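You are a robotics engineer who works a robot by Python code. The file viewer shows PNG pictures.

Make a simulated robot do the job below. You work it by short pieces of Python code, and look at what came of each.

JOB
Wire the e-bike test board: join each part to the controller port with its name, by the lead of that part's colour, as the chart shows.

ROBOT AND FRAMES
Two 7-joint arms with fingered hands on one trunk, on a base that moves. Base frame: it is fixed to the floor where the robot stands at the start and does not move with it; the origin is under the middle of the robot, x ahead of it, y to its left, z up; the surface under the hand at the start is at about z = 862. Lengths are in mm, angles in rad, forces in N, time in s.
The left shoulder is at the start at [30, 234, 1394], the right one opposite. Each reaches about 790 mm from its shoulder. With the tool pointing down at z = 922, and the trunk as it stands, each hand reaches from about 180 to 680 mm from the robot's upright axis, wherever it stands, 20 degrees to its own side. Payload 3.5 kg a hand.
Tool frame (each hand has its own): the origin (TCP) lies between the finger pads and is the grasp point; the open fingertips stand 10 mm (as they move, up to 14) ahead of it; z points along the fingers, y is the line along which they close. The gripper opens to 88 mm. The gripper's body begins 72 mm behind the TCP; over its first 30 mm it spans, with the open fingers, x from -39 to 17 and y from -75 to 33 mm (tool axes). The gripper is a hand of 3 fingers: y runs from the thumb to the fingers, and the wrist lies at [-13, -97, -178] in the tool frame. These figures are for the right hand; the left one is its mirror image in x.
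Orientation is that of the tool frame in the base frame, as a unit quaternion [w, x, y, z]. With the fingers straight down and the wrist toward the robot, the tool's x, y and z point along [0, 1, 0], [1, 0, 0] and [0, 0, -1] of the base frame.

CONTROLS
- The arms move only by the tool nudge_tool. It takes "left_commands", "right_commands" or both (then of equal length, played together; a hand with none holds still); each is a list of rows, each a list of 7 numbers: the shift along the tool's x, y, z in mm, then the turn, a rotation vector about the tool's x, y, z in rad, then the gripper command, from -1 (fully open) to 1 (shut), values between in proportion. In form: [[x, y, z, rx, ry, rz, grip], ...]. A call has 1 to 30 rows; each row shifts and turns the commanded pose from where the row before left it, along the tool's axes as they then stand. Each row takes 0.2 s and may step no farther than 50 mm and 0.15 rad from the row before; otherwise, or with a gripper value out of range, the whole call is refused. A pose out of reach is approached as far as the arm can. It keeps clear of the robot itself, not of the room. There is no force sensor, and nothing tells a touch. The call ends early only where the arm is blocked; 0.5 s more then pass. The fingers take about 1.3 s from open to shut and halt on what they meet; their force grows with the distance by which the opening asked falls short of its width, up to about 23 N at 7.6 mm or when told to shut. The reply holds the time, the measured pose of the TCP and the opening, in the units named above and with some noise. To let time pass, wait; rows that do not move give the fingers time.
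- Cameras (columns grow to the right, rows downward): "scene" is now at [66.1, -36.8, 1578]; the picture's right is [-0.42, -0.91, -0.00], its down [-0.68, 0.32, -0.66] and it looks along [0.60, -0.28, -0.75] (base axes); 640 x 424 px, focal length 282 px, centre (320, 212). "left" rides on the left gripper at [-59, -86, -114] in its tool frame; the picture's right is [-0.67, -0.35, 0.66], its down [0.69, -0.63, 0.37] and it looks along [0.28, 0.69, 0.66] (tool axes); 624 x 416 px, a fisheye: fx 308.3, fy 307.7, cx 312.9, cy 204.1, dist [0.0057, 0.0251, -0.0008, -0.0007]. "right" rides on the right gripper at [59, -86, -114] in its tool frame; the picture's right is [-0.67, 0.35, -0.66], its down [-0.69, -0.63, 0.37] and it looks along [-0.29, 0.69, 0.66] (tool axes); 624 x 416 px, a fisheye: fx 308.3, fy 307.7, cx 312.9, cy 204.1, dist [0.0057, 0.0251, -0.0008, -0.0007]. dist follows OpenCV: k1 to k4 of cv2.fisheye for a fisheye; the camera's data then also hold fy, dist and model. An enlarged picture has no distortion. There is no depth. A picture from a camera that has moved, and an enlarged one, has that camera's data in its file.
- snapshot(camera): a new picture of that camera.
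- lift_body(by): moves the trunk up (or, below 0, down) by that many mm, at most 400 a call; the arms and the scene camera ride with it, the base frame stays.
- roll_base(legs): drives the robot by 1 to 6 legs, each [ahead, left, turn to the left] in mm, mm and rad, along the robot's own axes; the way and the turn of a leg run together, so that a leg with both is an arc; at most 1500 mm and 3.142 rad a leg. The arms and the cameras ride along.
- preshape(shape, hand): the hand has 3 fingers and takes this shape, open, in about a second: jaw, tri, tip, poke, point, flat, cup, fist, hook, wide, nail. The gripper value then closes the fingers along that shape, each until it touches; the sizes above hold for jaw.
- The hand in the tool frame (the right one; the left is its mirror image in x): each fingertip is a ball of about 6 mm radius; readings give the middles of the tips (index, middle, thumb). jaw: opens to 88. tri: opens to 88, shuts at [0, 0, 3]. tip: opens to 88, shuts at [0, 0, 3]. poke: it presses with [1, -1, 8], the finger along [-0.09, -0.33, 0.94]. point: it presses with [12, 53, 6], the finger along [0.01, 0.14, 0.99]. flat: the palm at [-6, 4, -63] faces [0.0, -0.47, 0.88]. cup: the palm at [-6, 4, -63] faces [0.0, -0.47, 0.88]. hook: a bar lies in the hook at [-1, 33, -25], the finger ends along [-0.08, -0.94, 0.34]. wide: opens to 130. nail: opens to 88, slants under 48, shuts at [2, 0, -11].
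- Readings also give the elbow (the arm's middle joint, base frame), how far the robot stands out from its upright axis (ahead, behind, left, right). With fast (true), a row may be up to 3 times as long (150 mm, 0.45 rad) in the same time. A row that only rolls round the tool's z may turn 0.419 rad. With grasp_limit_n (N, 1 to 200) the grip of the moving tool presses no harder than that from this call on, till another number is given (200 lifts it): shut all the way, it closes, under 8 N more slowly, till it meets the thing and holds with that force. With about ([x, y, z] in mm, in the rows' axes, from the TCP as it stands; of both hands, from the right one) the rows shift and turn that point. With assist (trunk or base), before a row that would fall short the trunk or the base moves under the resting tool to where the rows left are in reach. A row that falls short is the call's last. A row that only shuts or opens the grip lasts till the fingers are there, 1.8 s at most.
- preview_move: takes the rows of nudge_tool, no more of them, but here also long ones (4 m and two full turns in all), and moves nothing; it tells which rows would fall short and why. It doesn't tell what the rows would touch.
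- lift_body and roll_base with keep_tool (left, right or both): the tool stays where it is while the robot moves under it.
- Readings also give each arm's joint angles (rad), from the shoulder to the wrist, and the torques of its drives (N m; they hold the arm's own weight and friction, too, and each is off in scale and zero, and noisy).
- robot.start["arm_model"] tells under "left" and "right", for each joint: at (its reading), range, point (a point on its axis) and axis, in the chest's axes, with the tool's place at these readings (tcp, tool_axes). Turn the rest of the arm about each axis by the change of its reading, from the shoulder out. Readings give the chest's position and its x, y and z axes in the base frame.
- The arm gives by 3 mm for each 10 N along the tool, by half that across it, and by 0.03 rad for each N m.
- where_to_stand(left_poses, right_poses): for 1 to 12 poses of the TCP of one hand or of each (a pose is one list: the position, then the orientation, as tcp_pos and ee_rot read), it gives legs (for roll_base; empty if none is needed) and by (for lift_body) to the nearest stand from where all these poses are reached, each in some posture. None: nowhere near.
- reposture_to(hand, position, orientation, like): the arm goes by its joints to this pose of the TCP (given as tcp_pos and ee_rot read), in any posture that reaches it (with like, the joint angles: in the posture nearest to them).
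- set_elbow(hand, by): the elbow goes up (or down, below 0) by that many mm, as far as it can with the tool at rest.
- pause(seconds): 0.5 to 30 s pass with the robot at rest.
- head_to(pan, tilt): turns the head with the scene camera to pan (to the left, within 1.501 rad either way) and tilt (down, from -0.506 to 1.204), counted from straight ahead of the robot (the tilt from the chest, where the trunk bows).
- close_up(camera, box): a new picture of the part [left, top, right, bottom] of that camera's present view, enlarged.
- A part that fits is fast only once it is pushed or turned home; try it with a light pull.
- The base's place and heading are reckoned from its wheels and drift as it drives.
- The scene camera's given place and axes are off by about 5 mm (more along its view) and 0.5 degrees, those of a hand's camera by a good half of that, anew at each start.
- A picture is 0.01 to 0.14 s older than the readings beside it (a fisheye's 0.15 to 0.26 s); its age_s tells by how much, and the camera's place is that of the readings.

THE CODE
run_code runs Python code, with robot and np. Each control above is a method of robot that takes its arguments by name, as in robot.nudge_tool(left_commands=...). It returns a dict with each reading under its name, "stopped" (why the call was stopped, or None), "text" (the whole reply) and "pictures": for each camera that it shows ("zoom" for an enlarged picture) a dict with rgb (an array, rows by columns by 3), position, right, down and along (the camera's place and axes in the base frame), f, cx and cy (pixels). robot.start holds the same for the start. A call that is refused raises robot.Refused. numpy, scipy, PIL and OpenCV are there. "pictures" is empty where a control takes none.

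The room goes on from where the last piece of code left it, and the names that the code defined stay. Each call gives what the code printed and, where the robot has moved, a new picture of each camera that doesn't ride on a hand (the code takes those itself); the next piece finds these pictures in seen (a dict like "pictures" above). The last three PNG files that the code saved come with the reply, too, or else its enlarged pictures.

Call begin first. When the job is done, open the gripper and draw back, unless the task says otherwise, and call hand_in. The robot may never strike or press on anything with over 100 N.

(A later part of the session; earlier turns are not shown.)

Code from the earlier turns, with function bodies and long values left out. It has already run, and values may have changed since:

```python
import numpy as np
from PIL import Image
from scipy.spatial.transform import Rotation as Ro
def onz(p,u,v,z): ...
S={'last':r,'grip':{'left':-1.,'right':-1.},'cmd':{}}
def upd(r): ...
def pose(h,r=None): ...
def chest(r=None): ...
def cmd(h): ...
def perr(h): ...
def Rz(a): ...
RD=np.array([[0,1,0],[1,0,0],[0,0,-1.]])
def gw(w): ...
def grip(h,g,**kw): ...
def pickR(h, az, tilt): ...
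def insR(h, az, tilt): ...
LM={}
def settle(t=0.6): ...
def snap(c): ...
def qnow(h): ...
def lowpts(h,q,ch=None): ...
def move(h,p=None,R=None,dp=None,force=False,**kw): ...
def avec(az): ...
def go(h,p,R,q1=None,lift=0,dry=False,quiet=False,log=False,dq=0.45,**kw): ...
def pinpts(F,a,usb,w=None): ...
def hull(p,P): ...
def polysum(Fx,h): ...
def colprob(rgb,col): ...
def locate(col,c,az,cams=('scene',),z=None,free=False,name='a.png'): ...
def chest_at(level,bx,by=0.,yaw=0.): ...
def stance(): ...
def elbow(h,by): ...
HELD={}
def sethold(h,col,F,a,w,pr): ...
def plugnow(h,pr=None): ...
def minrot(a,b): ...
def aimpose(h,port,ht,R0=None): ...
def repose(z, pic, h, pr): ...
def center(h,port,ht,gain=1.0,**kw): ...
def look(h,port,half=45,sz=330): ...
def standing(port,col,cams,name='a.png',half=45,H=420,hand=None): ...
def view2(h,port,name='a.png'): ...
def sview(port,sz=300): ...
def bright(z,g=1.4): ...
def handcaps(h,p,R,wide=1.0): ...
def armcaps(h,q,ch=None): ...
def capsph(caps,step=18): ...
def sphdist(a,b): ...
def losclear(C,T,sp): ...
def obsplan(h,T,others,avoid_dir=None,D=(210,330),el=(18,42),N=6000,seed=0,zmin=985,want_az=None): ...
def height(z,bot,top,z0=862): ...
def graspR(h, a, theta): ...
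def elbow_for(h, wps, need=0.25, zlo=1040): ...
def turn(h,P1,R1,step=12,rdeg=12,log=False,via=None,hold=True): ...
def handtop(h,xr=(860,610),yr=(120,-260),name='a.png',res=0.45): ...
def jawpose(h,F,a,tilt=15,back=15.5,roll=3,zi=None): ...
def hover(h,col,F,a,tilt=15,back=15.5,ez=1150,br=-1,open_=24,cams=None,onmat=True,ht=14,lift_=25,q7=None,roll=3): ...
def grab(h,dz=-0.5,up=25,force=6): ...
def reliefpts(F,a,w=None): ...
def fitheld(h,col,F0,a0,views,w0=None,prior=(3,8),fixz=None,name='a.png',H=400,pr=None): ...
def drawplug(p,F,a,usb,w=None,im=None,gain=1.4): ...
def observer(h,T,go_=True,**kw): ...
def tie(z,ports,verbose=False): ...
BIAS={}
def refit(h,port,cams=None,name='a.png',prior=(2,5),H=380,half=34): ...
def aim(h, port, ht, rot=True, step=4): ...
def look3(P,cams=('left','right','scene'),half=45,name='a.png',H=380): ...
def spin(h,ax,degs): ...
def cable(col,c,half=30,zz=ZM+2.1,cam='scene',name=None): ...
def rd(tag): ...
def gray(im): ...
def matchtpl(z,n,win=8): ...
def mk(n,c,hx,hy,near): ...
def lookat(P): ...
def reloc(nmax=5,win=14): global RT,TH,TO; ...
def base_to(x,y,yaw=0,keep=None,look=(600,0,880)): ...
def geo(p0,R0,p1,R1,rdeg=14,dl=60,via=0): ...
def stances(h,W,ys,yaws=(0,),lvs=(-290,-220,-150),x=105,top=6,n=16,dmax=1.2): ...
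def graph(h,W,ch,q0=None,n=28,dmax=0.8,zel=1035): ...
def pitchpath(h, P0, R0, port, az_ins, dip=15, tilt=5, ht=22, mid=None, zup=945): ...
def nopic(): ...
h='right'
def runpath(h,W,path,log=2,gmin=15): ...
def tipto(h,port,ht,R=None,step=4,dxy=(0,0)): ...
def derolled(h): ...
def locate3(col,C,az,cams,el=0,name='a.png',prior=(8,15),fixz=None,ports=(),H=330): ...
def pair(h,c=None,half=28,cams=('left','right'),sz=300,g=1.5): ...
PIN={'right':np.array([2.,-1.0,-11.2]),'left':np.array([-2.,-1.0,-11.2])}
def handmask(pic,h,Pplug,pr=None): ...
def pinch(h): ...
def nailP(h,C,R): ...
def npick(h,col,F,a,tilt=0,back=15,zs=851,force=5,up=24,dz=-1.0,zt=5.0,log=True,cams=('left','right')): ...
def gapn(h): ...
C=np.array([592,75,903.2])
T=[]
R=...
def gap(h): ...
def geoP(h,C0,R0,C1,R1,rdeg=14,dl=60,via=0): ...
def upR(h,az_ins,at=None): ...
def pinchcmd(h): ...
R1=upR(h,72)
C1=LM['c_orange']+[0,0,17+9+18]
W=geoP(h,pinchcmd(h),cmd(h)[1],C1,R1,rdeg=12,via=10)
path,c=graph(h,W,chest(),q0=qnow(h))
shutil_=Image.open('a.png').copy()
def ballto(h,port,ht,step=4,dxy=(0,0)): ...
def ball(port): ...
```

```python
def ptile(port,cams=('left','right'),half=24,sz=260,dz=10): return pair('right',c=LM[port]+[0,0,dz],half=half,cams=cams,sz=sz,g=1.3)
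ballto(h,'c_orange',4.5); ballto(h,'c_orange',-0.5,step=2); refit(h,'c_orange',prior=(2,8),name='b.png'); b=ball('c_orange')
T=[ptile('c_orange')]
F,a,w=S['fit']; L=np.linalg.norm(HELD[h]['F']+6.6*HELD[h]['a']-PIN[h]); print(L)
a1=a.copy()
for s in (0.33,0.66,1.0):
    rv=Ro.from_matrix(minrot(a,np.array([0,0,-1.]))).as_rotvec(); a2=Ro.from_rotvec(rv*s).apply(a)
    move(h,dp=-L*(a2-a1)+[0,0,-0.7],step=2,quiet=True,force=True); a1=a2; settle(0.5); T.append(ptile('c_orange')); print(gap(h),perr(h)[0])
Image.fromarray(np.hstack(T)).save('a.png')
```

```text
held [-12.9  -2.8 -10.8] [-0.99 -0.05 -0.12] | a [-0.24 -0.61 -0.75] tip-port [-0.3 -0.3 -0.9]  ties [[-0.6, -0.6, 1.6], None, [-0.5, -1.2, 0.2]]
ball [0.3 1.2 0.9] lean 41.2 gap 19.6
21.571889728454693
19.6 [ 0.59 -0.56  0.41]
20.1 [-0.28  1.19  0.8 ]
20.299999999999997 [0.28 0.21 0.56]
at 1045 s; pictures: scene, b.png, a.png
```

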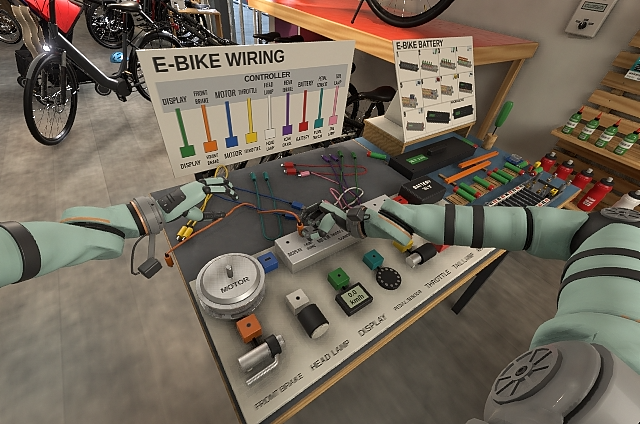

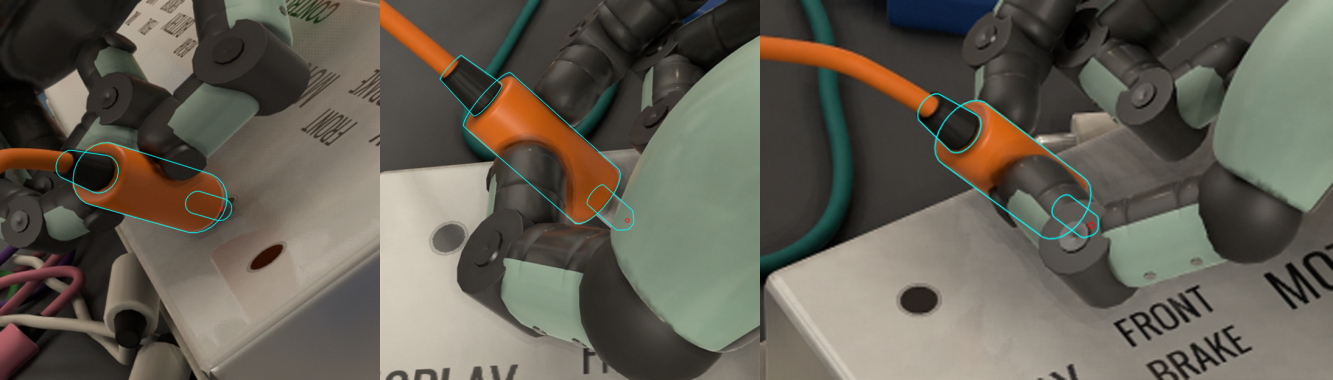

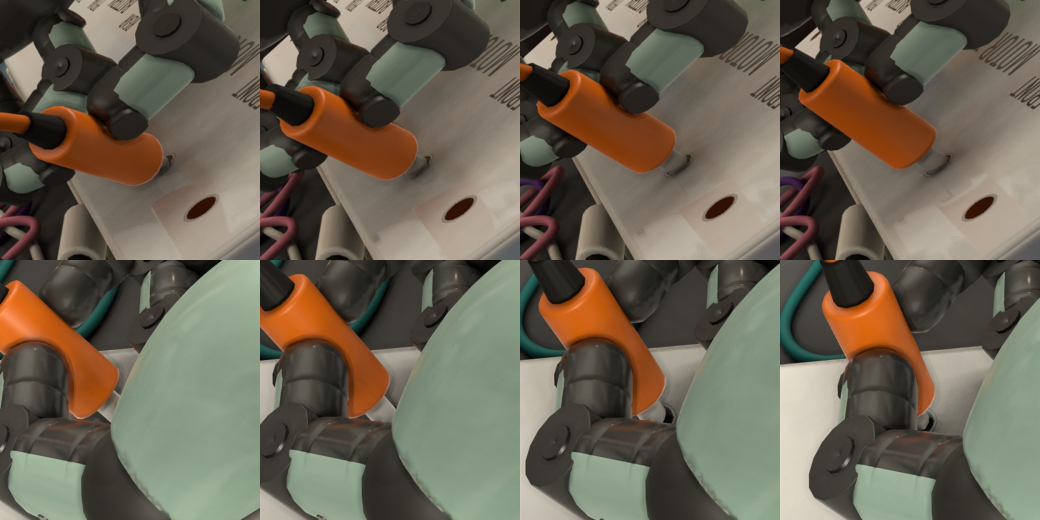

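```python
R=pose(h)[1]; HELD[h]['a']=R.T@np.array([0,0,-1.]); HELD[h]['F']=PIN[h]+15*HELD[h]['a']
refit(h,'c_orange',prior=(3,10),name='b.png'); b=ball('c_orange'); F,a,w=S['fit']
move(h,dp=L*np.r_[a[:2],0],step=2,quiet=True,force=True)
T=[]
for i in range(4):
    move(h,dp=[0,0,-2.5],step=2.5,quiet=True,force=True); settle(0.5); T.append(ptile('c_orange')); print('gap %.1f'%gap(h),perr(h)[0],pinch(h)-LM['c_orange'],S['last']['right_fingertips'][::2])
Image.fromarray(np.hstack(T)).save('a.png')
```

```text
held [-9.5 -2.3 -1.2] [-0.92 -0.04  0.4 ] | a [-0.08 -0.16 -0.98] tip-port [ 0.1 -0.5 -1.9]  ties [[-0.6, -0.6, 1.5], None, [-0.5, -1.2, 0.1]]
ball [ 0.3 -0.1  0.5] lean 10.5 gap 20.3
gap 19.3 [ 0.1   0.41 -0.54] [-1.63 -1.88 19.5 ] [[6.4, 7.6, -9.8], [1.3, -11.7, -11.2]]
gap 8.5 [ 0.84 -0.17  0.66] [-0.31 -3.97 18.29] [[4.3, 3.2, -11.1], [2.1, -5.3, -12.1]]
gap 9.6 [-0.51  0.61 -0.14] [-1.37 -2.79 14.26] [[4.5, 3.9, -9.8], [1.2, -5.7, -11.8]]
gap 9.6 [-0.19 -0.55  0.66] [-1.06 -3.95 12.56] [[4.5, 3.9, -9.8], [1.2, -5.7, -11.8]]
at 1051 s; pictures: scene, b.png, a.png
```

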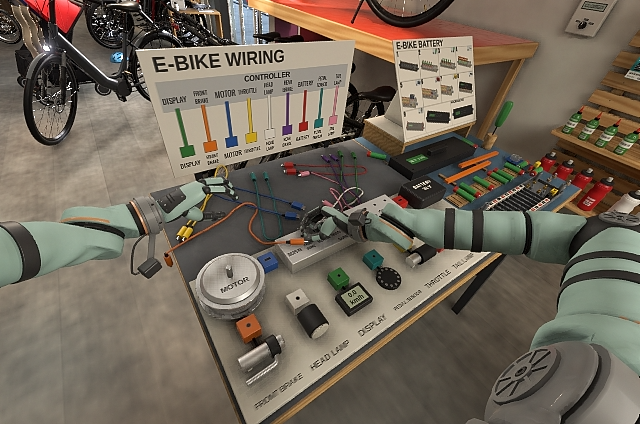

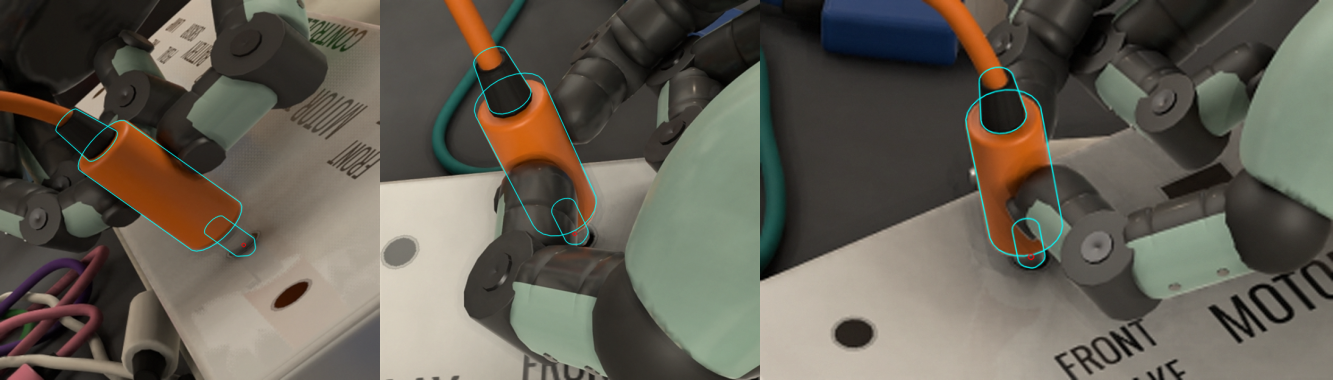

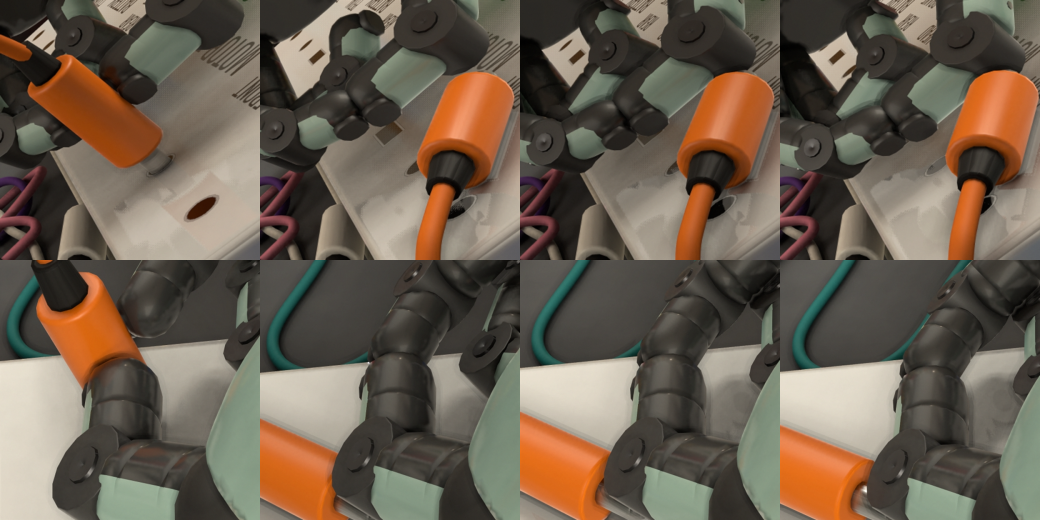

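```python
HELD.pop(h,None); move(h,dp=[0,-8,45],step=10,quiet=True); grip(h,gw(23),grasp_limit_n=5); settle()
pic=snap('scene'); C=onz(pic,296,241,904.5); print(C)
F,a,w=locate3('orange',C,-110,('scene','left'),prior=(8,25),ports=('c_green','c_orange','c_blue'))
az=np.degrees(np.arctan2(a[1],a[0]))
for t_ in (25,30,35,40):
    R=pickR(h,az,t_); P=nailP(h,F-15*a,R); print(t_,(P+R@[59,-86,-114]).round())
```

```text
right width 22.8 tips [[1.6, 17.7, -10.8], [-6.5, -3.2, -40.3], [1.6, -18.7, -11.1]] 
[588.19 138.85 904.5 ]
 tie scene [-0.45 -1.1   0.24]
 tie left [-0.38 -0.39  1.33]
orange front [586.65 118.67 903.97] az -117.5 el 0.9 w [ 0.89 -0.46  0.  ]
25 [562. 256. 973.]
30 [565. 261. 964.]
35 [567. 265. 955.]
40 [569. 269. 946.]
at 1054 s; pictures: scene, a.png
```

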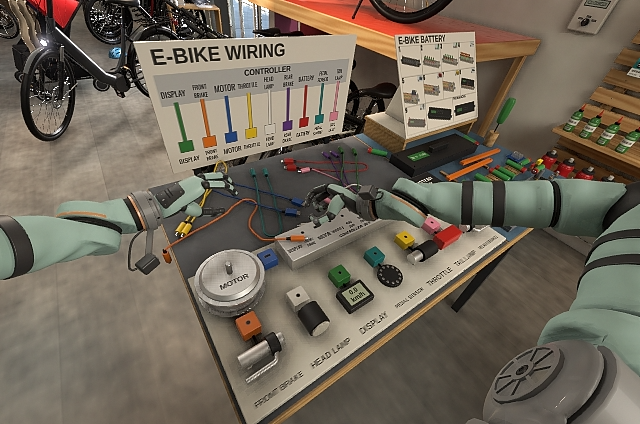

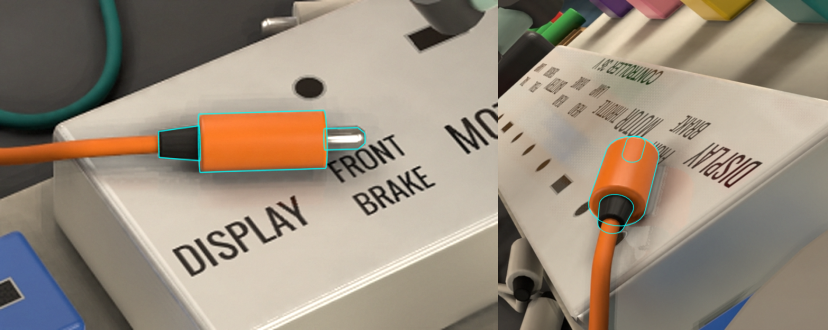

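```python
R=pickR(h,az,26); C=F-17*a
assert go(h,nailP(h,C+[0,0,45],R),R,br=1,lift=10)
T=npick(h,'orange',F,a,tilt=26,back=17,zs=897.9,dz=-3.5,force=6,up=20)
grip(h,1.0,grasp_limit_n=13); Image.fromarray(np.hstack(T)).save('b.png')
def delta(h):
    t=np.array(S['last'][h+'_fingertips']); pc=(t[0]+t[2])/2; d=HELD[h]; r=d['F']-pc; s=r@d['a']; o=np.cross(d['a'],[0,1.,0]); o*=np.sign(o[2]); o/=np.linalg.norm(o)
    print('pinch %.1f behind front, outward %.1f, pivot %.1f deg, gap %.1f'%(s,r@o,np.degrees(np.arcsin(d['a'][2])),gap(h)))
refit(h,'c_orange',cams=('left','right'),prior=(3,10)); delta(h)
```

```text
right at [592.67 126.86 939.2 ] elbow [ 420.   21. 1267.] q [ 2.15  1.07 -2.1   2.08 -2.47  1.8  -1.95]
right at [592.41 126.12 906.2 ] w 22.8 q [ 2.07  1.03 -2.11  2.06 -2.52  1.76 -1.88] elbow [ 434.   25. 1250.]
pinch [596.36 135.49 904.01] want [594.49 133.75 902.9 ]
right width 17.6 tips [[1.3, 13.2, -10.7], [-7.2, -3.3, -39.4], [1.1, -14.3, -12.1]] 
gap 22.1
right width 9.5 tips [[2.8, 9.0, -10.5], [-7.2, -3.1, -47.5], [1.8, -11.7, -11.6]] 
held [-15.2  -1.5  -3.6] [-0.91 -0.    0.42] | a [-0.47 -0.88  0.01] tip-port [-24.1  -1.   22.8]  ties [[1.4, -0.0, 0.2], [1.1, -0.3, 0.9]]
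pinch 18.9 behind front, outward -1.0, pivot 25.0 deg, gap 21.0
at 1066 s; pictures: scene, b.png, a.png
```

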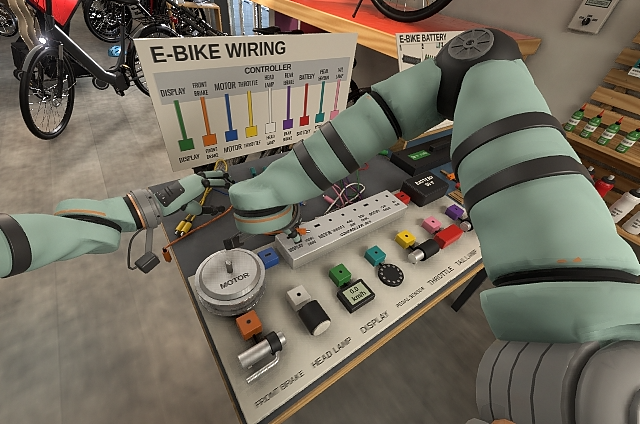

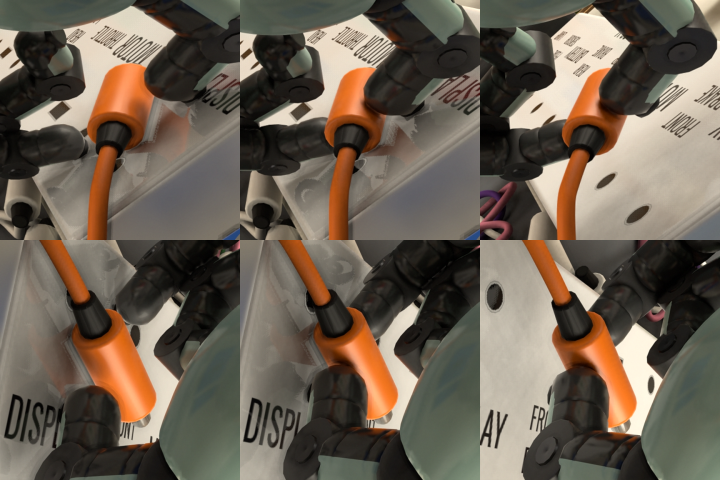

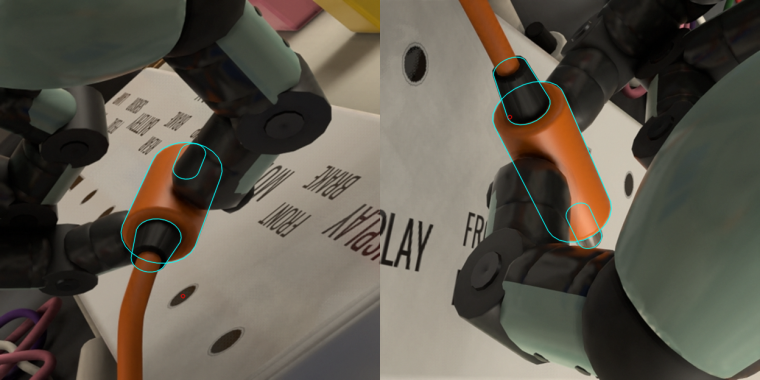

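```python
R1=upR(h,64); C1=LM['c_orange']+[0,0,19+9+8]
W=geoP(h,pinchcmd(h),cmd(h)[1],C1,R1,rdeg=16,via=14); path,c=graph(h,W,chest(),q0=qnow(h),dmax=1.0); print(c,len(W))
assert path
runpath(h,W,path,log=1); Image.open('a.png').copy().save('b.png')
refit(h,'c_orange',cams=('left','right','scene'),prior=(3,12)); delta(h); ball('c_orange')
```

```text
('break', 5) 6
Traceback (most recent call last):
  File "code161", line 3, in <module>
    assert path
           ^^^^
AssertionError
at 1066 s; pictures: none, as the robot has not moved
```

```python
for azi in (68,72,76,80):
    R1=upR(h,azi); W=geoP(h,pinchcmd(h),cmd(h)[1],C1,R1,rdeg=14,via=14); path,c=graph(h,W,chest(),q0=qnow(h),dmax=0.9); print(azi,c,len(W))
    if path: break
assert path
runpath(h,W,path,log=1); Image.open('a.png').copy().save('b.png')
refit(h,'c_orange',cams=('left','right','scene'),prior=(3,12)); delta(h); ball('c_orange')
```

```text
68 6.198031405942625 7
0 gap 20.9 dq 0.01 | 1 gap 20.1 dq 0.02 | 2 gap 20.0 dq 0.02 | 3 gap 20.0 dq 0.01 | 4 gap 20.0 dq 0.02 | 5 gap 21.5 dq 0.02 | 6 gap 20.5 dq 0.03 | held [-14.6  -1.8  -7.9] [-1.   -0.    0.08] | a [-0.13 -0.33 -0.94] tip-port [-2.8 -7.5 11.4]  ties [[1.4, -0.0, 0.2], None, [-0.6, -1.1, 0.1]]
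pinch 17.6 behind front, outward 1.5, pivot 4.7 deg, gap 20.5
ball [-2.5 -6.8 13.6] lean 20.6 gap 20.5
at 1079 s; pictures: scene, b.png, a.png
```

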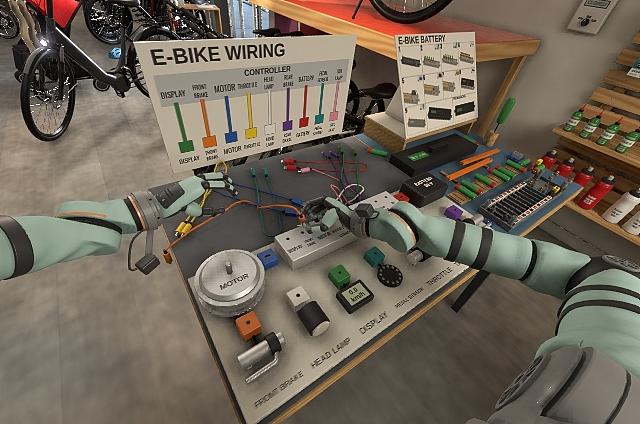

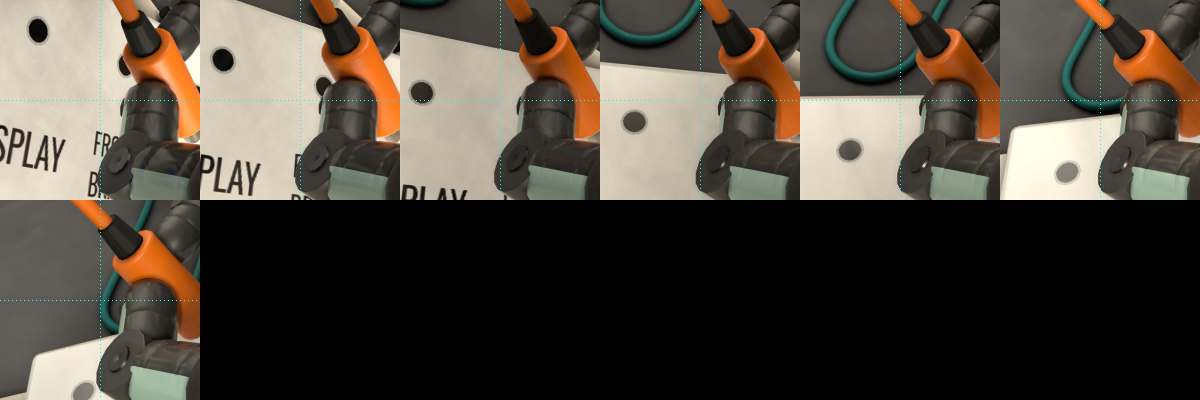

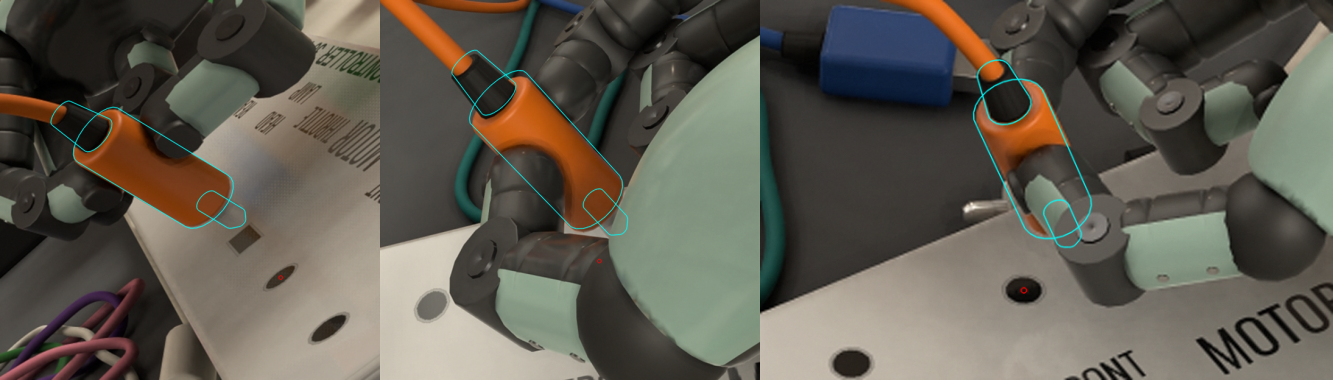

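```python
def pivot(h,deg,step=6):
    p,R=cmd(h); C=p+R@PIN[h]; ax=np.cross([0,0,1.],R[:,2]) if abs(R[2,2])<0.95 else R[:,1]
    ax=R[:,1]*np.sign(R[:,1]@ax); R1=Ro.from_rotvec(ax*np.radians(deg)).as_matrix()@R
    return move(h,nailP(h,C,R1),R1,step=step,rstep=0.07,quiet=True)
def chk(port='c_orange',name=None,prior=(3,15),cams=('left','right','scene')):
    refit(h,port,cams=cams,prior=prior,name=name); delta(h); print('  t',S['last']['time_s'],'dip %.0f'%np.degrees(np.arcsin(-pose(h)[1][2,2])),end=' '); return ball(port)
settle(3); chk()
pivot(h,20); chk(); settle(4); chk(name='a.png')
```

```text
held [-14.6  -1.8  -7.8] [-1.   -0.    0.08] | a [-0.14 -0.32 -0.94] tip-port [-2.8 -7.5 11.4]  ties [[1.4, 0.0, 0.2], None, [-0.5, -1.1, 0.2]]
pinch 17.6 behind front, outward 1.6, pivot 4.7 deg, gap 20.5
  t 1082.4 dip 25 ball [-2.4 -6.7 13.6] lean 20.6 gap 20.5
held [-16.2  -1.6  -9.1] [-1.   -0.01  0.08] | a [-0.26 -0.6  -0.76] tip-port [ -5.6 -15.7  15.7]  ties [[1.3, -0.0, 0.2], None, [-0.5, -1.2, 0.3]]
pinch 19.1 behind front, outward 0.3, pivot 4.4 deg, gap 20.5
  t 1084.2 dip 45 ball [ -5.  -14.3  17.5] lean 40.4 gap 20.5
held [-16.2  -1.4  -9.1] [-1.   -0.02  0.07] | a [-0.26 -0.6  -0.76] tip-port [ -5.6 -15.9  15.6]  ties [[1.4, -0.0, 0.2], None, [-0.5, -1.1, 0.3]]
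pinch 19.1 behind front, outward 0.4, pivot 4.1 deg, gap 20.5
  t 1088.7 dip 45 ball [ -5.  -14.4  17.5] lean 40.7 gap 20.5
at 1089 s; pictures: scene, a.png
```

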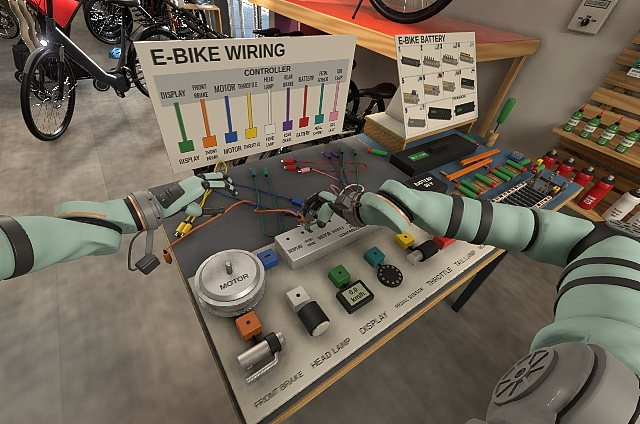

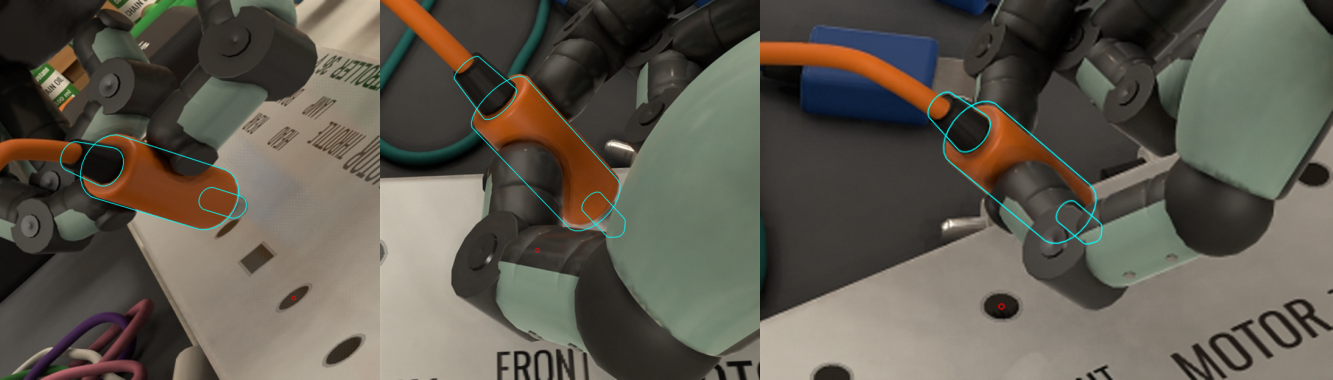

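```python
move(h,dp=[0,0,15],step=8,quiet=True); move('left',dp=[0,40,40],step=20,quiet=True)
upd(robot.preshape(shape='tri',hand='left'))
for wd in (30,13,5,-5): grip('left',gw(wd),grasp_limit_n=6)
grip('left',gw(30),grasp_limit_n=6)
def handR(h1,azp,dip):
    # h1 holds the plug (tip toward its little finger); returns both hands' rotations and the plug axis
    R1=insR(h1,azp,dip); a=R1@[-1 if h1=='right' else 1,0,0]
    y=R1[:,1]; R2=np.stack([np.cross(y,a),y,a],1); return R1,R2,a
for yb in (60,):
  ch=chest_at(-250,105,yb,0)
  for azp in (70,90,110):
    for dip in (15,30,45):
      for dy in (-60,0,60):
        Hc=np.array([620,yb+dy,980.]); R1,R2,a_=handR('right',azp,dip); R0=pickR('right',azp+180,0)
        W=geoP('right',Hc-[0,0,90],R0,Hc-[0,0,40],R0)+geoP('right',Hc-[0,0,40],R0,Hc,R1,rdeg=12); p1,c1=graph('right',W,ch,n=16,dmax=1.0)
        Rv=minrot(a_,np.array([0,0,-1.]))@R2; W2=[(Hc-a_*70,R2),(Hc-a_*15,R2)]+geo(Hc-a_*15,R2,[608,110,935],Rv,rdeg=12); p2,c2=graph('left',W2,ch,n=16,dmax=1.0)
        if p1 and p2: print(azp,dip,dy,round(c1,1),round(c2,1),p1[0][4:].round(1),p1[-1][4:].round(1),p2[1][4:].round(1),p2[-1][4:].round(1),'clear',round(sphdist(capsph(armcaps('right',p1[-1],ch)),capsph(armcaps('left',p2[1],ch)))))
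        else: print(azp,dip,dy,c1,c2)
nopic()
```

```text
left width 28.7 tips [[-6.5, 20.5, 3.1], [6.5, 22.0, 2.9], [0.0, -22.1, 1.9]] 
left width 11.9 tips [[-6.5, 10.2, 3.7], [6.8, 10.0, 3.2], [-0.7, -11.4, 1.8]] 
left width 4.3 tips [[-7.8, 7.6, 2.8], [7.5, 8.3, 3.0], [-0.3, -9.4, 2.0]] 
left width 0.3 tips [[-6.8, 3.2, 3.7], [7.0, 2.7, 2.8], [0.2, -4.2, 3.7]] 
left width 30.1 tips [[-7.6, 20.6, 3.2], [7.4, 20.4, 3.3], [0.1, -20.9, 2.3]] 
70 15 -60 ('break', 7) 0.1716532567957693
70 15 0 ('break', 6) 0.19158297605853208
70 15 60 ('break', 5) 0.2937637717007059
70 30 -60 3.4 0.3 [ 1.6 -2.1  2.5] [ 0.6 -1.1  2.8] [ 1.5 -0.9  1.6] [ 1.4 -1.5  1.7] clear -3
70 30 0 ('break', 6) 0.359071599619724
70 30 60 ('break', 5) 0.5255354719120459
70 45 -60 1.3 0.5 [ 1.6 -2.1  2.5] [ 0.9 -1.4  2.6] [ 1.5 -0.6  1.5] [ 1.4 -1.5  1.7] clear -3
70 45 0 2.0 0.6 [ 1.7 -2.2  2.6] [ 0.9 -1.5  2.7] [ 1.6 -0.7  1.3] [ 1.4 -1.5  1.7] clear -3
70 45 60 3.3 0.9 [ 1.7 -2.2  2.6] [ 0.9 -1.7  2.7] [ 1.9 -0.7  1. ] [ 1.4 -1.5  1.7] clear -3
90 15 -60 2.0 0.1 [ 1.4 -1.4  2.1] [ 0.2 -0.2  2.7] [ 1.5 -1.6  2.2] [ 1.5 -1.8  2.1] clear -3
90 15 0 ('break', 7) 0.16143470294713375
90 15 60 ('break', 7) 0.25222720564921375
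90 30 -60 0.8 0.3 [ 1.4 -1.6  2.1] [ 0.6 -0.4  2.4] [ 1.3 -1.3  2.2] [ 1.5 -1.8  2.1] clear -3
90 30 0 0.7 0.3 [ 1.5 -1.8  2.1] [ 0.6 -0.6  2.5] [ 1.2 -1.   2.2] [ 1.5 -1.6  2.2] clear -3
90 30 60 0.8 0.5 [ 1.5 -1.9  2.2] [ 0.6 -0.7  2.6] [ 1.3 -0.9  2.1] [ 1.5 -1.6  2.2] clear -3
90 45 -60 0.5 0.5 [ 1.4 -1.6  2.1] [ 0.9 -0.6  2.3] [ 1.  -1.   2.3] [ 1.5 -1.8  2.1] clear -3
90 45 0 0.5 0.6 [ 1.5 -1.8  2.1] [ 1.  -0.9  2.3] [ 1.  -0.9  2.2] [ 1.5 -1.8  2.1] clear -3
90 45 60 0.5 0.8 [ 1.5 -1.9  2.2] [ 0.9 -1.   2.4] [ 1.2 -0.8  2. ] [ 1.5 -1.8  2.1] clear -3
110 15 -60 0.9 0.2 [ 1.2 -0.7  1.8] [1.  0.7 1.6] [ 1.7 -1.2  2.6] [ 1.7 -1.4  2.6] clear -3
110 15 0 0.8 0.1 [ 1.3 -0.9  1.8] [1.1 0.5 1.6] [ 1.6 -1.2  2.6] [ 1.7 -1.4  2.6] clear -3
110 15 60 1.1 0.2 [ 1.4 -1.3  1.8] [1.3 0.3 1.5] [ 1.5 -1.4  2.6] [ 1.7 -1.7  2.6] clear -3
110 30 -60 1.1 0.4 [ 1.4 -1.4  1.6] [ 2.1 -0.5  0.7] [-2.4  1.1 -0.8] [-2.3  1.4 -1.4] clear -3
110 30 0 0.4 0.5 [ 1.3 -0.9  1.8] [1.2 0.2 1.7] [-2.5  1.1 -0.8] [-2.3  1.4 -1.4] clear -3
110 30 60 0.5 1.1 [ 1.4 -1.3  1.8] [ 1.4 -0.1  1.5] [ 1.3 -1.4  2.7] [ 1.7 -1.9  2.6] clear -3
110 45 -60 0.5 4.0 [ 1.4 -1.4  1.6] [ 1.7 -0.7  1.1] [ 1.  -1.7  2.8] [ 1.7 -2.2  2.6] clear -3
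110 45 0 0.4 2.5 [ 1.3 -0.9  1.8] [ 1.4 -0.1  1.5] [ 1.  -1.5  2.7] [ 1.7 -2.2  2.6] clear -3
110 45 60 0.3 3.5 [ 1.4 -1.1  1.8] [ 1.2 -0.3  1.8] [ 1.  -1.4  2.6] [ 1.7 -2.2  2.6] clear -3
at 1098 s; pictures: scene, a.png
```

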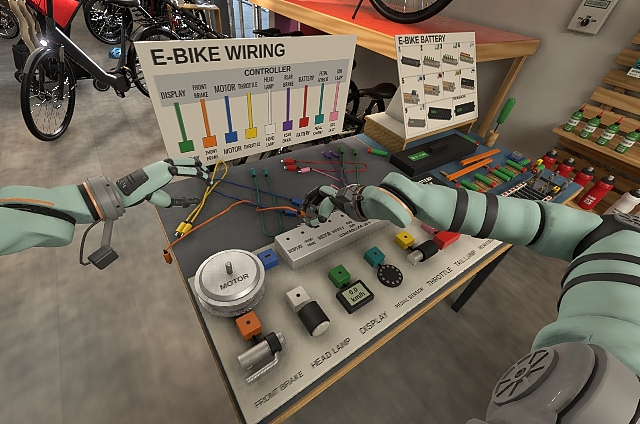

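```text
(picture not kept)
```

```python
R1=pickR(h,-95,4.5); C=np.array([588,-30,904.0])
W=geoP(h,pinchcmd(h),cmd(h)[1],C+[0,0,25],R1,rdeg=14,via=5); path,c=graph(h,W,chest(),q0=qnow(h),dmax=0.9); print(c,len(W)); assert path
runpath(h,W,path,log=0)
move(h,nailP(h,C,R1),step=5); settle(); grip(h,gw(19),grasp_limit_n=5); move(h,dp=[0,0,60],step=10,quiet=True); HELD.pop(h,None); nopic()
```

```text
0.5446827038130724 4
0 gap 19.5 dq 0.02 | 1 gap 19.5 dq 0.05 | 2 gap 19.7 dq 0.06 | 3 gap 20.2 dq 0.03 | right at [588.35 -32.97 894.1 ] err [-0.4  -0.02  1.11] rerr(mrad) [ 0. -0. -1.] w 7.9
right width 19.5 tips [[1.8, 14.1, -11.1], [-7.0, -3.0, -40.4], [0.7, -15.4, -12.8]]
at 1108 s; pictures: scene, a.png
```

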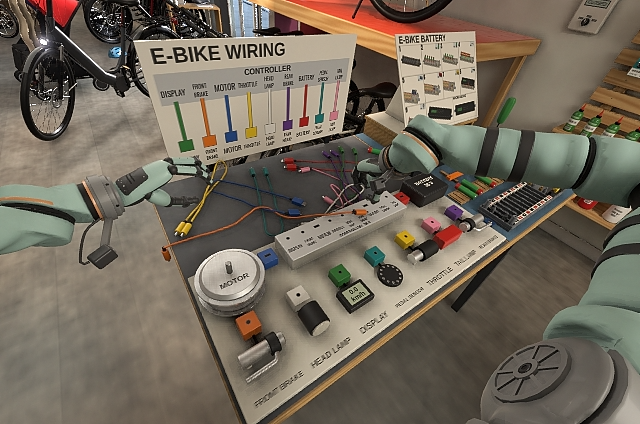

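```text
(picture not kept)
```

```python
move(h,dp=[0,0,90],step=25,quiet=True); move('left',dp=[0,60,20],step=25,quiet=True)
base_to(105,40,0,look=(620,40,880))
print(go('left',[590,230,1040],Rz(-15)@RD,br=-1,lift=10))
print(go('right',[590,-130,1020],RD,br=-1,lift=30))
pic=snap('scene'); F,a,w=locate3('orange',[590,-25,904.5],-100,('scene',),prior=(12,25),fixz=904.4,ports=('c_white','c_yellow','c_purple'))
```

```text
reloc shift [1.53 4.15] deg -0.08 res [0.15 0.19 0.03 0.06 0.07]
stance [ 104.3   39.1   -0.4 -250. ]
left at [ 588.44  229.06 1041.1 ] elbow [ 362.  519. 1170.] q [ 1.44  1.37 -0.9   2.19  1.76 -1.57  1.42]
True
right at [ 591.64 -129.67 1020.6 ] elbow [ 392. -411. 1172.] q [ 1.54  1.25 -1.03  2.21  1.72 -1.8   1.89]
True
orange front [585.21 -48.42 904.41] az -113.0 el 0.0 w [ 0.92 -0.39  0.  ]
at 1134 s; pictures: scene, a.png
```

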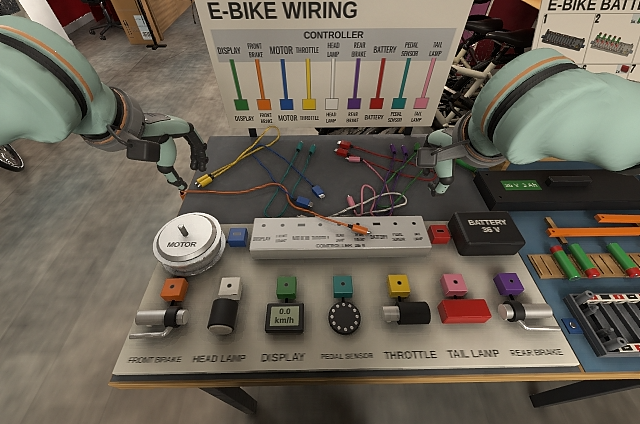

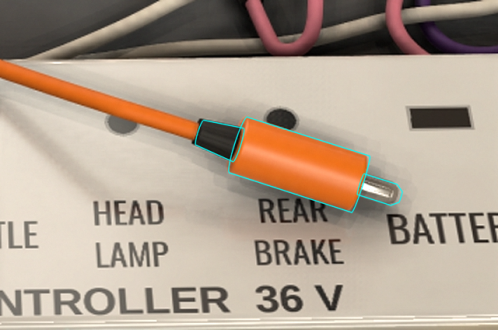

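```python
h='right'; az=np.degrees(np.arctan2(a[1],a[0])); R=pickR(h,az,0); C=F-8.5*a
grip(h,gw(23),grasp_limit_n=5)
assert go(h,nailP(h,C+[0,0,45],R),R,br=-1)
turn(h,nailP(h,C+[0,0,14],R),R,hold=False); settle()
F2,a2,w2=locate3('orange',F-14*a,az,(h,),prior=(2,4),fixz=904.4,name='b.png'); print(F2-F)
T=npick(h,'orange',(F+F2)/2,a,tilt=0,back=8.5,zs=897.9,dz=-1.5,force=7,up=25,cams=('right',))
grip(h,1.0,grasp_limit_n=12)
Hc=np.array([620,30,985.]); R1,R2,a_=handR('right',90,45)
assert turn(h,nailP(h,Hc,R1),R1,step=15,rdeg=15)
settle(); T.append(pair(h,cams=('right',),sz=240)); Image.fromarray(np.hstack(T)).save('a.png')
```

```text
right width 22.8 tips [[1.2, 18.7, -9.9], [-7.0, -3.4, -39.6], [1.2, -17.9, -11.6]] 
right at [589.07 -41.54 938.2 ] elbow [ 467. -297. 1176.] q [ 1.77  0.82 -1.48  2.06  1.73 -2.02  2.71]
right at [588.07 -42.02 908.3 ] w 23.1 q [ 1.71  0.8  -1.5   2.06  1.64 -2.    2.71] elbow [ 472. -296. 1156.]
orange front [583.12 -51.75 904.39] az -112.2 el -0.0 w [ 0.93 -0.38  0.  ]
[-2.09 -3.33 -0.02]
right at [588.8  -43.99 904.8 ] w 23.1 q [ 1.7   0.8  -1.51  2.06  1.63 -2.    2.72] elbow [ 470. -298. 1153.]
pinch [586.39 -42.98 903.59] want [587.48 -42.26 902.9 ]
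right width 11.0 tips [[3.4, 10.0, -10.4], [-7.0, -3.4, -39.6], [2.0, -13.1, -11.0]] 
gap 20.299999999999997
right width 7.6 tips [[3.4, 8.2, -11.0], [-7.0, -1.8, -49.4], [1.9, -10.8, -12.1]] 
right at [621.19  36.86 975.4 ] w 6.8 q [ 1.32  0.97 -1.07  2.08  1.06 -1.01  2.13] elbow [ 431. -370. 1081.]
at 1151 s; pictures: scene, b.png, a.png
```

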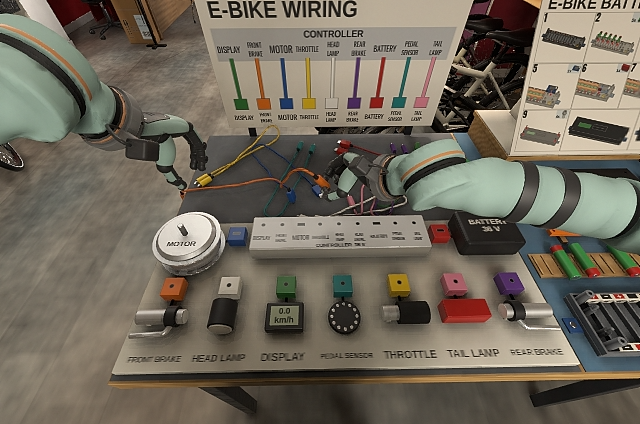

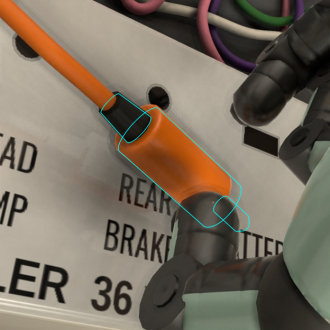

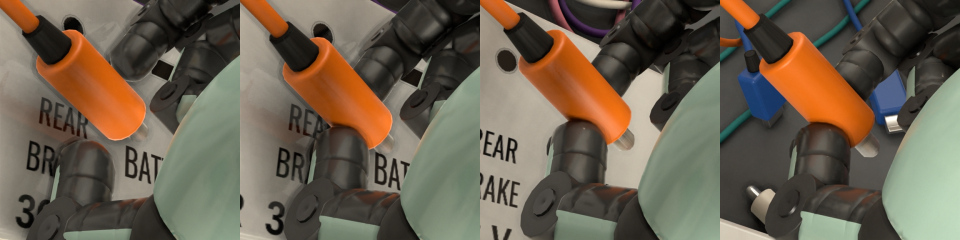

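```python
refit(h,'c_white',cams=('right','scene'),name=None,prior=(3,8)); delta(h); F,a,w=S['fit']
def takeR(h1,a):
    y=pose(h1)[1][:,1]; y=y-a*(a@y); y/=np.linalg.norm(y); return np.stack([np.cross(y,a),y,a],1)
TRI=np.array([0,0.5,3.0])
R2=takeR('right',a); P2=F-22.5*a-R2@TRI; print(F,a,P2)
grip('left',gw(32),grasp_limit_n=6)
assert go('left',P2-a*85,R2,br=-1,ez=1130)
turn('left',P2-a*30,R2,hold=False); settle()
Fl,al,wl=locate3('orange',F-14*a,np.degrees(np.arctan2(a[1],a[0])),('left',),el=np.degrees(np.arcsin(a[2])),prior=(4,3),name='b.png'); print('left cam says',Fl-F,al-a)
vs=look3(F-30*a,half=50)
```

```text
held [ -4.5  -1.9 -14.1] [-1.    0.01  0.08] | a [ 0.   -0.65 -0.76] tip-port [11.2 16.1 77.9]  ties [None, None]
pinch 7.2 behind front, outward -3.5, pivot 4.4 deg, gap 20.5
[619.23  24.25 982.66] [ 0.   -0.65 -0.76] [ 618.6    40.8  1002.05]
left width 32.3 tips [[-6.6, 22.5, 3.5], [7.4, 20.4, 3.3], [0.0, -22.9, 2.2]] 
left at [ 618.11   95.92 1066.7 ] elbow [ 411.  483. 1133.] q [ 1.41  1.14 -0.88  2.11  1.48 -1.19  1.97]
left at [ 620.49   58.76 1024.4 ] w 32.4 q [ 1.36  1.   -0.94  2.1   1.29 -1.21  2.06] elbow [ 429.  453. 1103.]
orange front [623.17  24.35 982.87] az -88.9 el -47.5 w [1.   0.01 0.01]
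left cam says [3.94 0.1  0.21] [ 0.01 -0.03  0.02]
at 1163 s; pictures: scene, b.png, a.png
```

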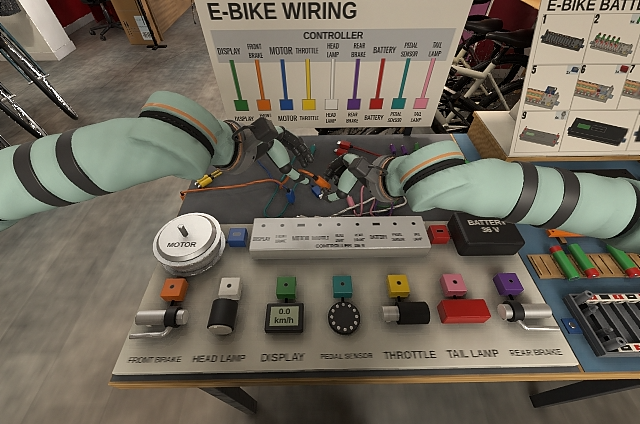

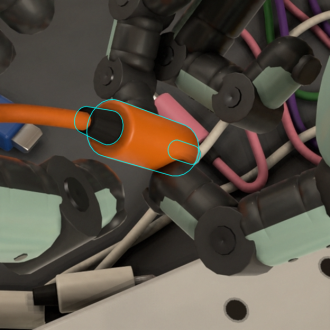

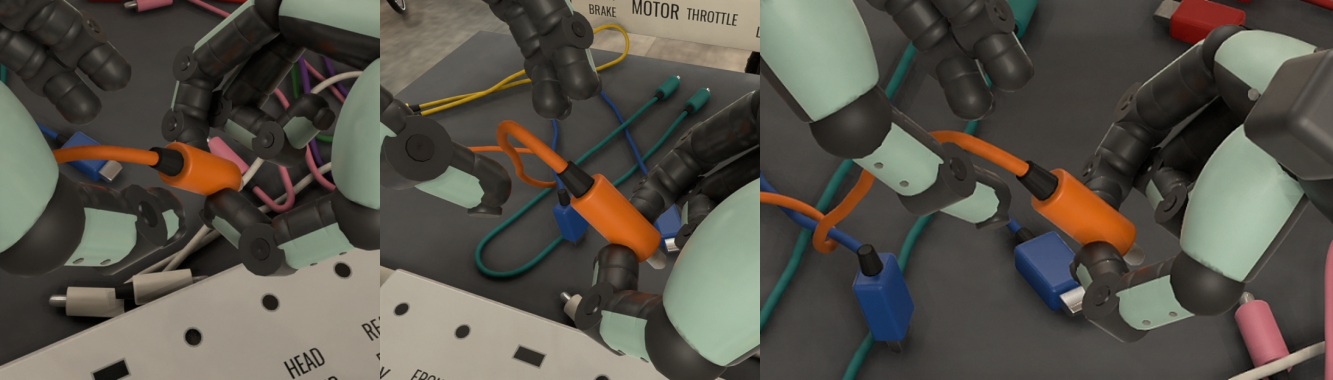

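```python
am=(a+al)/np.linalg.norm(a+al); P2=Fl-22.5*am-R2@TRI-perr('left')[0]*0.7
move('left',P2-am*10,step=6); move('left',P2,step=4); settle(); Cc=Fl-18*am
T=[pair('left',c=Cc,half=35,cams=('left','right','scene'),sz=260)]
grip('left',1.0,grasp_limit_n=6); settle(0.5); T.append(pair('left',c=Cc,half=35,cams=('left','right','scene'),sz=260)); print(S['last']['left_fingertips'],S['last']['right_fingertips'])
Image.fromarray(np.vstack([np.hstack(np.split(t,3)) for t in T])).save('a.png')
```

```text
left at [ 621.65   49.81 1008.7 ] err [ 0.62  0.96 -1.26] rerr(mrad) [-0.  1. -2.] w 32.4
left at [ 621.55   41.68 1003.1 ] err [ 0.43 -0.55  0.63] rerr(mrad) [ 1. -2. -2.] w 32.4
left width 6.4 tips [[-7.2, 9.8, 3.1], [6.6, 7.2, 3.8], [-0.1, -10.2, 2.6]] 
[[-6.2, 9.0, 2.6], [7.0, 6.5, 4.5], [-0.5, -11.0, 2.9]] [[2.8, 8.5, -10.8], [-7.0, -1.8, -49.4], [2.9, -10.6, -12.6]]
at 1170 s; pictures: scene, a.png
```

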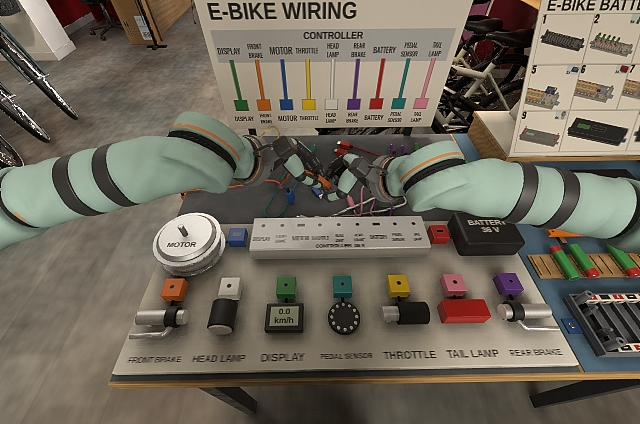

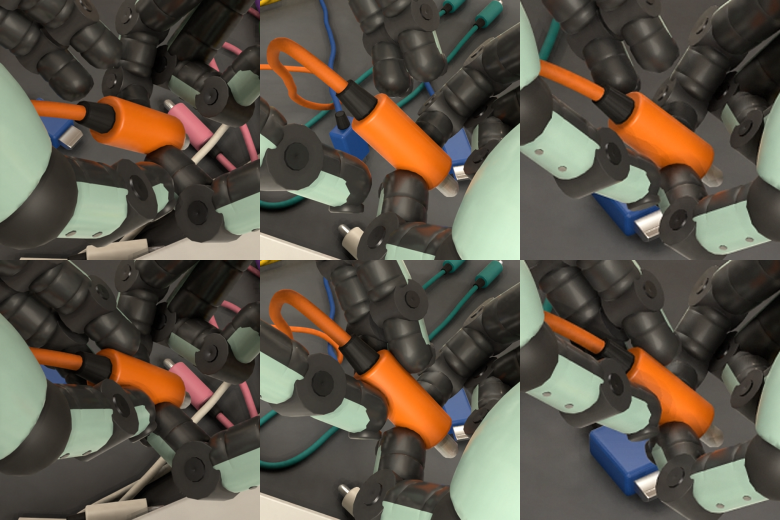

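```python
grip('right',gw(26),grasp_limit_n=6); HELD.pop('right',None); Rr=cmd('right')[1]
T=[pair('left',c=Cc,half=35,cams=('left','right','scene'),sz=260)]
move('right',dp=-Rr[:,2]*35+am*12,step=10,quiet=True); settle(1)
T.append(pair('left',c=Cc,half=35,cams=('left','right','scene'),sz=260)); print(S['last']['left_fingertips'])
Image.fromarray(np.vstack([np.hstack(np.split(t,3)) for t in T])).save('b.png')
h='left'; HELD[h]=dict(col='orange',F=TRI+[0,0,22.5],a=np.array([0,0,1.]),w=np.array([0,1.,0]))
BIAS.clear(); refit(h,'c_white',cams=('left','right','scene'),prior=(4,10))
```

```text
right width 26.6 tips [[1.5, 18.6, -10.2], [-7.0, -3.1, -41.1], [1.9, -19.0, -11.6]] 
[[-6.7, 9.9, 3.7], [7.0, 6.5, 4.5], [-1.2, -11.0, 2.4]]
held [-2.9  1.3 24.4] [-0.13 -0.09  0.99] | a [-0.09 -0.74 -0.66] tip-port [13.  13.3 82. ]  ties [None, None, None]
at 1174 s; pictures: scene, b.png, a.png
```

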